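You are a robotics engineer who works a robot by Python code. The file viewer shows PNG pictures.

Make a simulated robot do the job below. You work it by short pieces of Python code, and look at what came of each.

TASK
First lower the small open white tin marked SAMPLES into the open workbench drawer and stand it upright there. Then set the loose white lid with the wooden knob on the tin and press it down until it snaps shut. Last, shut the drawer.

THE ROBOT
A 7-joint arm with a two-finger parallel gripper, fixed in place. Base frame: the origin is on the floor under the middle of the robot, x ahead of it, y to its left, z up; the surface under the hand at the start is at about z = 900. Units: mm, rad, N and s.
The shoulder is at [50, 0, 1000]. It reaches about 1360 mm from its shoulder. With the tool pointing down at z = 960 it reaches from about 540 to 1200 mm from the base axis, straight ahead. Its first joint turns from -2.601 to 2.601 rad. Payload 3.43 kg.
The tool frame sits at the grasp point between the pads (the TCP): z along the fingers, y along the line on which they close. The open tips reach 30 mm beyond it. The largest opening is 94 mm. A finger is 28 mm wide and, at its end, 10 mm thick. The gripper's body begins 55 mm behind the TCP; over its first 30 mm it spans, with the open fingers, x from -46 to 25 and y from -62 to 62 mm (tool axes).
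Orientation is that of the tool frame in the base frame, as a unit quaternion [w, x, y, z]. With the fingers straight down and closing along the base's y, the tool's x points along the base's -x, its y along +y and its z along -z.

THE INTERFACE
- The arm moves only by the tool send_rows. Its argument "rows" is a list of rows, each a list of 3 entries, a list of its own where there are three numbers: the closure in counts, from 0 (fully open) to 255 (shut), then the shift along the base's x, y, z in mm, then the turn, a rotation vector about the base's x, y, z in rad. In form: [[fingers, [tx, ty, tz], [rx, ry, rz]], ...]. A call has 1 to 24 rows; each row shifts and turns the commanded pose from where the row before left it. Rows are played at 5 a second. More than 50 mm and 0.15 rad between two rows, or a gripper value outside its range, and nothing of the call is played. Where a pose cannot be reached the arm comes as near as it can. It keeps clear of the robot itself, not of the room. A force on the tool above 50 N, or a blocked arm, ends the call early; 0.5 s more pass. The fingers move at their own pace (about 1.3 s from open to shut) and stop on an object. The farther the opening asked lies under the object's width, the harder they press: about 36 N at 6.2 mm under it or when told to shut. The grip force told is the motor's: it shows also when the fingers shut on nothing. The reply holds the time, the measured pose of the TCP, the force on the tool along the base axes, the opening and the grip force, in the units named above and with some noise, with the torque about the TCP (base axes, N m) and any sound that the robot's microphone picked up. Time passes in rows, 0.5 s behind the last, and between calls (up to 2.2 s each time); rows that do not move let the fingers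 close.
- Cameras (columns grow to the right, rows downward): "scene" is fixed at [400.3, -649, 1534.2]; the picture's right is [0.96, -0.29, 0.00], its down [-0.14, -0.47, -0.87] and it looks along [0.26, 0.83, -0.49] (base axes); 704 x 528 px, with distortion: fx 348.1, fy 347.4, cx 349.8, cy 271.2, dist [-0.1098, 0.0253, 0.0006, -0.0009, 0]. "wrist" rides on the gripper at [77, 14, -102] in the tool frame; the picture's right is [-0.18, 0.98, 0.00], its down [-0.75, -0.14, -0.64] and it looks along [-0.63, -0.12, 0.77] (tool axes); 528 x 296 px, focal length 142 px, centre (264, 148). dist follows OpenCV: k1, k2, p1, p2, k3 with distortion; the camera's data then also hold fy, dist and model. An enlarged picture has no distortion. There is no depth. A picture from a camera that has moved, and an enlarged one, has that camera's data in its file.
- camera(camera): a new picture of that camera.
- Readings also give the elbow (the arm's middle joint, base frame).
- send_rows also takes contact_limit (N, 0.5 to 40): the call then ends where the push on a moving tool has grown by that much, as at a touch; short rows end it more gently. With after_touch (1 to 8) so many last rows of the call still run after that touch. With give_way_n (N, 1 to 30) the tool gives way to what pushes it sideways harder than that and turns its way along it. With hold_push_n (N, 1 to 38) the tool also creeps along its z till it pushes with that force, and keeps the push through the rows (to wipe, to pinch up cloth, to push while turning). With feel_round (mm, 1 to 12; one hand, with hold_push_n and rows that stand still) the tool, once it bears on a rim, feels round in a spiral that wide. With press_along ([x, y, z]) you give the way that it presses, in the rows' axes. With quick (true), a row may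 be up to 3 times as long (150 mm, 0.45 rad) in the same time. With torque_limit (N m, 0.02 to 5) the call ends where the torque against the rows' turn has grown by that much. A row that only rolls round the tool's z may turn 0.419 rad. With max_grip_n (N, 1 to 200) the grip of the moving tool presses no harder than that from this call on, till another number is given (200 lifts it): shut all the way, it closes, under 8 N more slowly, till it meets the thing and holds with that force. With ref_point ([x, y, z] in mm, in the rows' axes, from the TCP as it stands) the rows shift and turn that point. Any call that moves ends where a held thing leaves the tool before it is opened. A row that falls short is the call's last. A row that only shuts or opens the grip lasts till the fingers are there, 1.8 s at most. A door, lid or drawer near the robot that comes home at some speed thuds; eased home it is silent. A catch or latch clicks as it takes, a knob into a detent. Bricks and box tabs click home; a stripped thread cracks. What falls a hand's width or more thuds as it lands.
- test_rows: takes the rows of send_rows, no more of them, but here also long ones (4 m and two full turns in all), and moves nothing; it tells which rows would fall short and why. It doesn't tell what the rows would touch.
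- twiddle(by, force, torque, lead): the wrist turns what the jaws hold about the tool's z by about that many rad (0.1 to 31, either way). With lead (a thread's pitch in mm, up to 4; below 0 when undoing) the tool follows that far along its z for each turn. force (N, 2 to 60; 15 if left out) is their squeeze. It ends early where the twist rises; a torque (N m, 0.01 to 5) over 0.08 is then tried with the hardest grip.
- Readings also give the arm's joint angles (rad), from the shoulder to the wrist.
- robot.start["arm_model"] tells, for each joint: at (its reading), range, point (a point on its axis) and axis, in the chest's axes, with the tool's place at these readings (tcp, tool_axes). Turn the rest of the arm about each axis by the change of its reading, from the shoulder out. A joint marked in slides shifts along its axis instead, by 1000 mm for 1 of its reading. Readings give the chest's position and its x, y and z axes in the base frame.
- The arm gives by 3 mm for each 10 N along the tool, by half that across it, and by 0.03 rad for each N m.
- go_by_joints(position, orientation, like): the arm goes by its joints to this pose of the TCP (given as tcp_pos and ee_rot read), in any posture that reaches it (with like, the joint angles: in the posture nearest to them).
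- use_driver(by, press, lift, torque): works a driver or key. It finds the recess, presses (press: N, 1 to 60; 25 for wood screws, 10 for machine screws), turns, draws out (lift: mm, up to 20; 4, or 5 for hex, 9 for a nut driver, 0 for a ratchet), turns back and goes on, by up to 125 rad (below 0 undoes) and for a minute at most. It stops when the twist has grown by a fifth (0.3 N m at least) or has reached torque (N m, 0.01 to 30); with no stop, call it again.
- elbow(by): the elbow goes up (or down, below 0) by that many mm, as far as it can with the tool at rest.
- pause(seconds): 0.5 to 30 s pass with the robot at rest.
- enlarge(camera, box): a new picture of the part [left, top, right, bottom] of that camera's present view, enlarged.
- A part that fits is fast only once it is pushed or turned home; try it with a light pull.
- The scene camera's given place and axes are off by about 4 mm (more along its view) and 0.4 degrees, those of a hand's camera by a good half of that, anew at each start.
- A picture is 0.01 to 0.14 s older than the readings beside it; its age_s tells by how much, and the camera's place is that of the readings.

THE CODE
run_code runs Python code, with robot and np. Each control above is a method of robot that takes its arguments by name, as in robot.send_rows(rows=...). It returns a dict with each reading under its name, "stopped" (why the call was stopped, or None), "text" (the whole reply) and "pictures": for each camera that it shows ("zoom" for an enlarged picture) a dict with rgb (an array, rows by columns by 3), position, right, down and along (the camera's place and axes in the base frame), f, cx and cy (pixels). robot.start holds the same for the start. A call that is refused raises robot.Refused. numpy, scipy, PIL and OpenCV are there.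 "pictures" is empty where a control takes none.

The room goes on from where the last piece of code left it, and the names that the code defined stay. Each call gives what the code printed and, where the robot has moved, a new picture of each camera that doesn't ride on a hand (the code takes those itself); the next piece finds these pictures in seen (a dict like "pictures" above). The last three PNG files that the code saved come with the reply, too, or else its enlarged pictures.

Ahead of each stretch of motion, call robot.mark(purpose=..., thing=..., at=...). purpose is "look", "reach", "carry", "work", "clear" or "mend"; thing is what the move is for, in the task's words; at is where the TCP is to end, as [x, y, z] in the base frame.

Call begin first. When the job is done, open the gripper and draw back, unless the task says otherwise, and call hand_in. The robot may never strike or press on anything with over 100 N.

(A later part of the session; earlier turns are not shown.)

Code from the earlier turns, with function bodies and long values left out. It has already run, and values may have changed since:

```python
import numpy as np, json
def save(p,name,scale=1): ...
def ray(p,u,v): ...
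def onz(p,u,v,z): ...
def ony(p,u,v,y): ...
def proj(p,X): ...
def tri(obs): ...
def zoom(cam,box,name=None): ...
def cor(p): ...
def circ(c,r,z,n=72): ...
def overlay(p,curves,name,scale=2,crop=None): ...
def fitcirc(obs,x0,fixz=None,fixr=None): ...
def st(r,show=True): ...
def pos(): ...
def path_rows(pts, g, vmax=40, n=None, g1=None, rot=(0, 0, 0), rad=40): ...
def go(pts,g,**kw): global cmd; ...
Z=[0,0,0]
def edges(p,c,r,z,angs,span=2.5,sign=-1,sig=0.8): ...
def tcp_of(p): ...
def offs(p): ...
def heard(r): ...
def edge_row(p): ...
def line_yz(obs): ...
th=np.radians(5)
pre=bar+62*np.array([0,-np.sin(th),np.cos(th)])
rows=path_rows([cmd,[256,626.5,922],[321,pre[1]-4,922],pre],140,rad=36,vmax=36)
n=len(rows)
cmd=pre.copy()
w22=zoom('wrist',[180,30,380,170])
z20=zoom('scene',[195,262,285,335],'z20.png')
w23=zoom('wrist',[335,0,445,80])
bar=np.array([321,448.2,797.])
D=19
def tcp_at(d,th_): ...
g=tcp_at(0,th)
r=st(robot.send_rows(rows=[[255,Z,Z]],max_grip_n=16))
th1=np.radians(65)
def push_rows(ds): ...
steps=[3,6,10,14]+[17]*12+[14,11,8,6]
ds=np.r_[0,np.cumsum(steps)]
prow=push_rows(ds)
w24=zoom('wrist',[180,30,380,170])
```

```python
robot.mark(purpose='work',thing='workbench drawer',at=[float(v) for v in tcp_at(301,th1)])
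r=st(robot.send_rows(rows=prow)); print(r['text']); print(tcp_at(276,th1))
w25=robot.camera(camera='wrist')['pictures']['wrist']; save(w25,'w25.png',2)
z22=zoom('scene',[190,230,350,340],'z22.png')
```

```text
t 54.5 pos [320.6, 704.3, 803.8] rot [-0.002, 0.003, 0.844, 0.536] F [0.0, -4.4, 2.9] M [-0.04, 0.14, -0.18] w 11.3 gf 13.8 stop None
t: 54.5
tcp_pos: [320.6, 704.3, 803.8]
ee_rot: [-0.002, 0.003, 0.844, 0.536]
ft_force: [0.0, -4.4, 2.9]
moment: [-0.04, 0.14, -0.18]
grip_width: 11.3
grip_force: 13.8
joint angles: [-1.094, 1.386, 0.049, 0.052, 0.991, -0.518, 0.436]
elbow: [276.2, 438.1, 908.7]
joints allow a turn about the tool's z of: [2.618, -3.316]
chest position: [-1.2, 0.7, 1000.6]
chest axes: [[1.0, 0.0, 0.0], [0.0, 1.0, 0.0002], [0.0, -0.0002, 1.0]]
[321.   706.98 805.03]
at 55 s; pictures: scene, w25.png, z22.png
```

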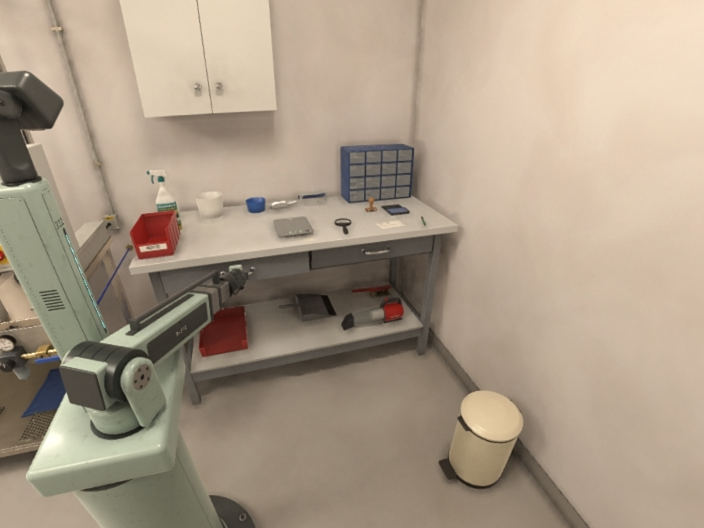

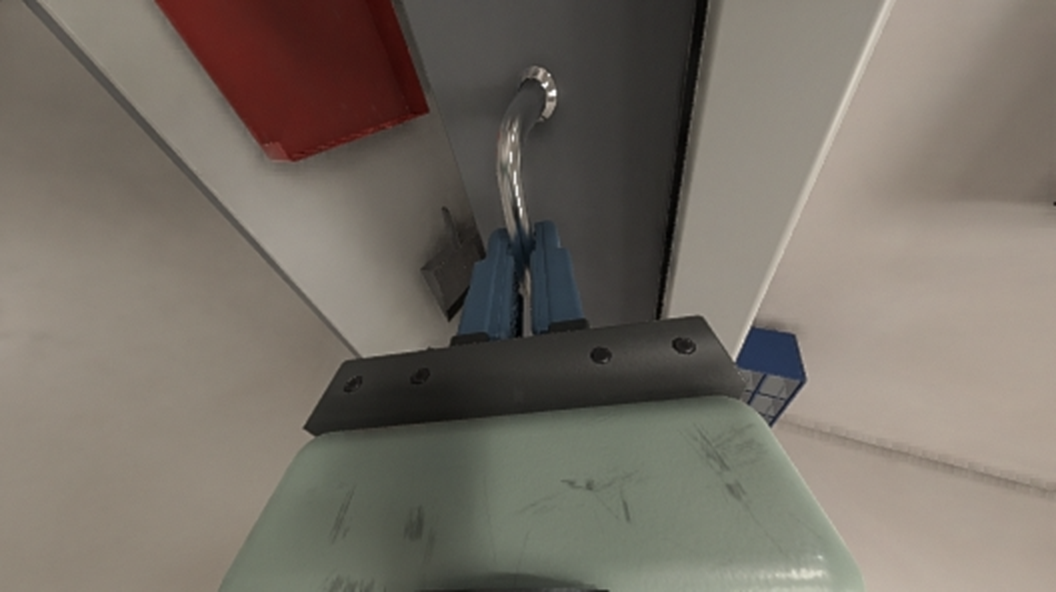

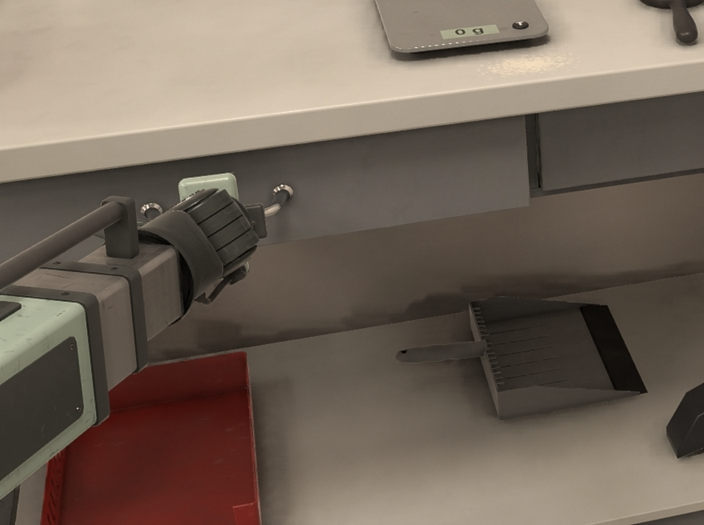

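```python
print('front',onz(cor(z22),528,206,738),'neighbour',onz(cor(z22),542,190,738))
r=st(robot.send_rows(rows=[[255,[0,4,0],Z]]*5+[[255,[0,2.5,0],Z]]*8,contact_limit=10)); print(r['text'])
w26=robot.camera(camera='wrist')['pictures']['wrist']; save(w26,'w26.png',2)
z23=zoom('scene',[280,240,340,285],'z23.png')
```

```text
front [636.18 760.76 738.  ] neighbour [658.19 791.86 738.  ]
t 57.5 pos [320.6, 735.2, 805.0] rot [-0.002, 0.003, 0.845, 0.535] F [0.6, -1.4, 0.9] M [0.03, 0.09, -0.06] w 11.3 gf 13.4 stop stopped in row 12: the force on the tool changed by as much as was asked; the commanded pose now lies on the row's line, as far along as the tool got
t: 57.5
tcp_pos: [320.6, 735.2, 805.0]
ee_rot: [-0.002, 0.003, 0.845, 0.535]
ft_force: [0.6, -1.4, 0.9]
moment: [0.03, 0.09, -0.06]
grip_width: 11.3
grip_force: 13.4
joint angles: [-1.117, 1.395, 0.063, 0.065, 0.965, -0.504, 0.473]
elbow: [279.9, 465.1, 904.1]
joints allow a turn about the tool's z of: [2.443, -3.491]
chest position: [-1.2, 0.9, 1000.6]
chest axes: [[1.0, 0.0, 0.0], [0.0, 1.0, 0.0], [0.0, 0.0, 1.0]]
heard: click
stopped in row 12: the force on the tool changed by as much as was asked; the commanded pose now lies on the row's line, as far along as the tool got
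at 58 s; pictures: scene, w26.png, z23.png
```

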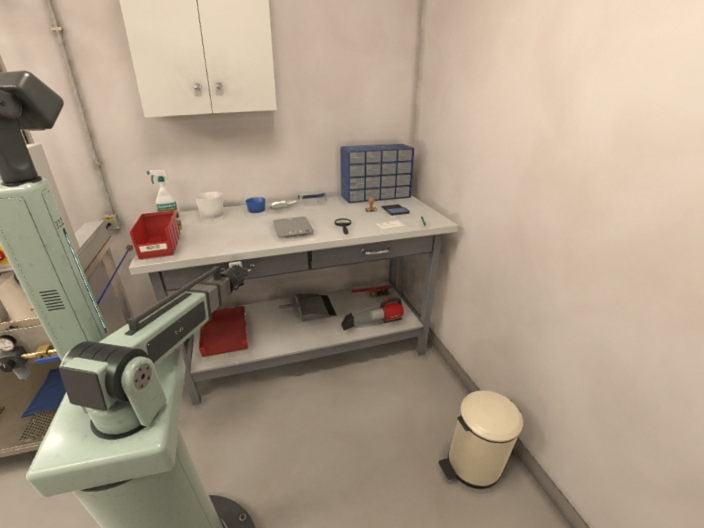

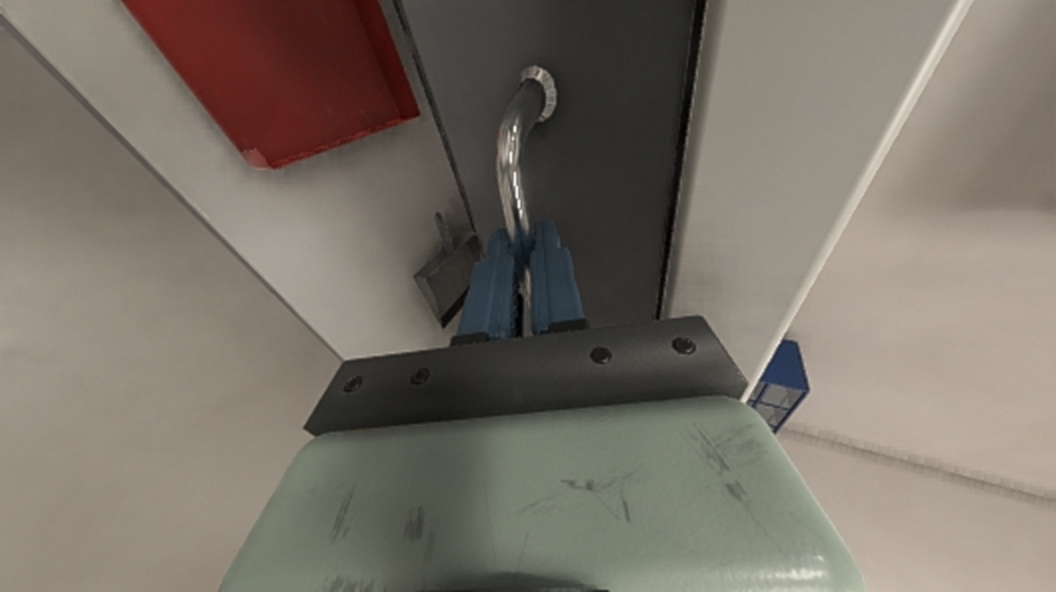

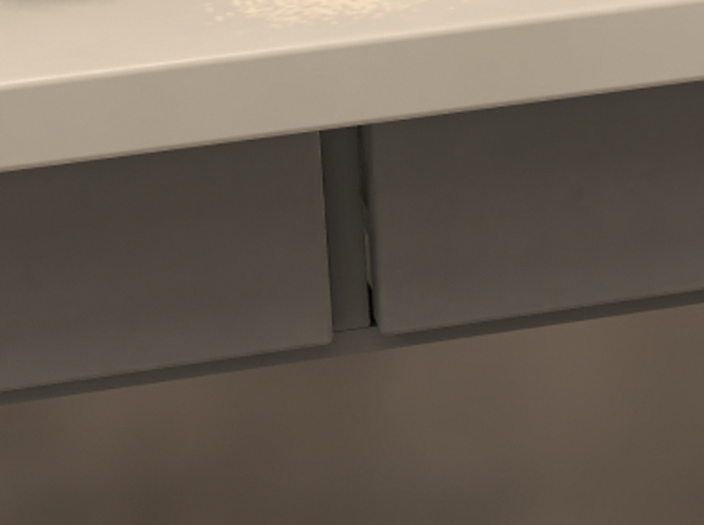

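```python
print('front',onz(cor(z23),325,344,738),onz(cor(z23),5,390,738),'neighbour',onz(cor(z23),388,334,738),onz(cor(z23),700,290,738))
back=np.array([0,-np.sin(th1),np.cos(th1)])
cmd=pos(); end=cmd+130*back
robot.mark(purpose='clear',thing='workbench drawer',at=[float(v) for v in end])
rows=path_rows([cmd,end],170,n=7)
for i,r_ in enumerate(rows):
    if i>=2: r_[0]=int(170*(1-(i-1)/5))
r=st(robot.send_rows(rows=[[170,Z,Z]]+rows)); heard(r)
z24=zoom('scene',[280,240,340,285]); print('diff',np.abs(z24['rgb'].astype(float)-z23['rgb']).mean()); save(z24,'z24.png')
z25=zoom('scene',[120,140,470,380],'z25.png')
w27=robot.camera(camera='wrist')['pictures']['wrist']; save(w27,'w27.png',2)
```

```text
front [634.98 789.31 738.  ] [505.23 789.81 738.  ] neighbour [661.32 790.   738.  ] [793.97 788.77 738.  ]
t 60.0 pos [320.3, 619.8, 859.2] rot [0.003, 0.001, 0.844, 0.537] F [0.6, -0.3, 0.6] M [-0.04, 0.02, -0.03] w 94.0 gf 0.1 stop None
[]
diff 0.9997655122655122
at 60 s; pictures: scene, z24.png, z25.png, w27.png
```

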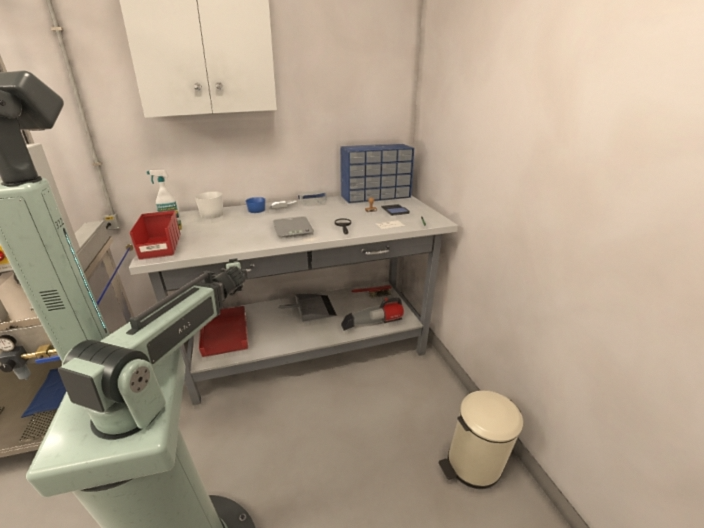

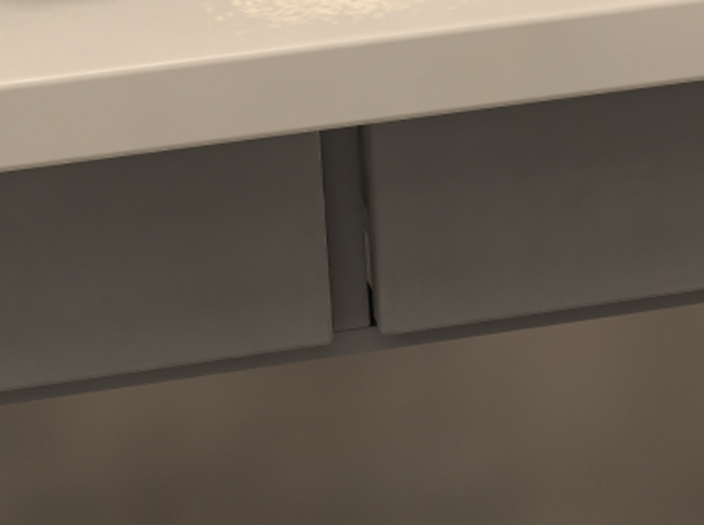

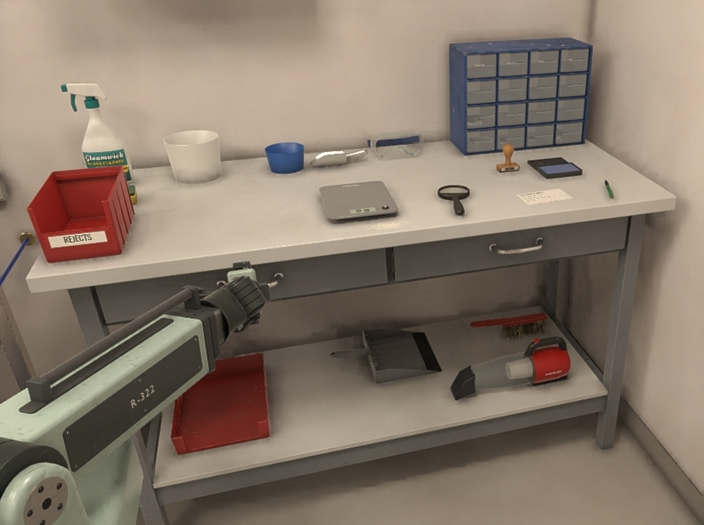

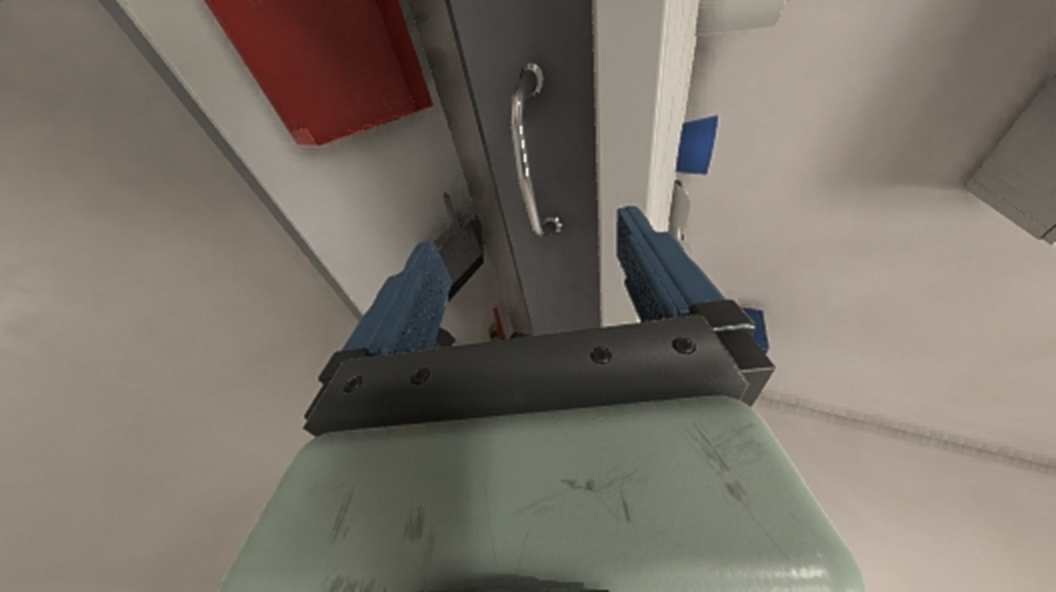

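Request:
hand_in()

```text
Handed in.
```

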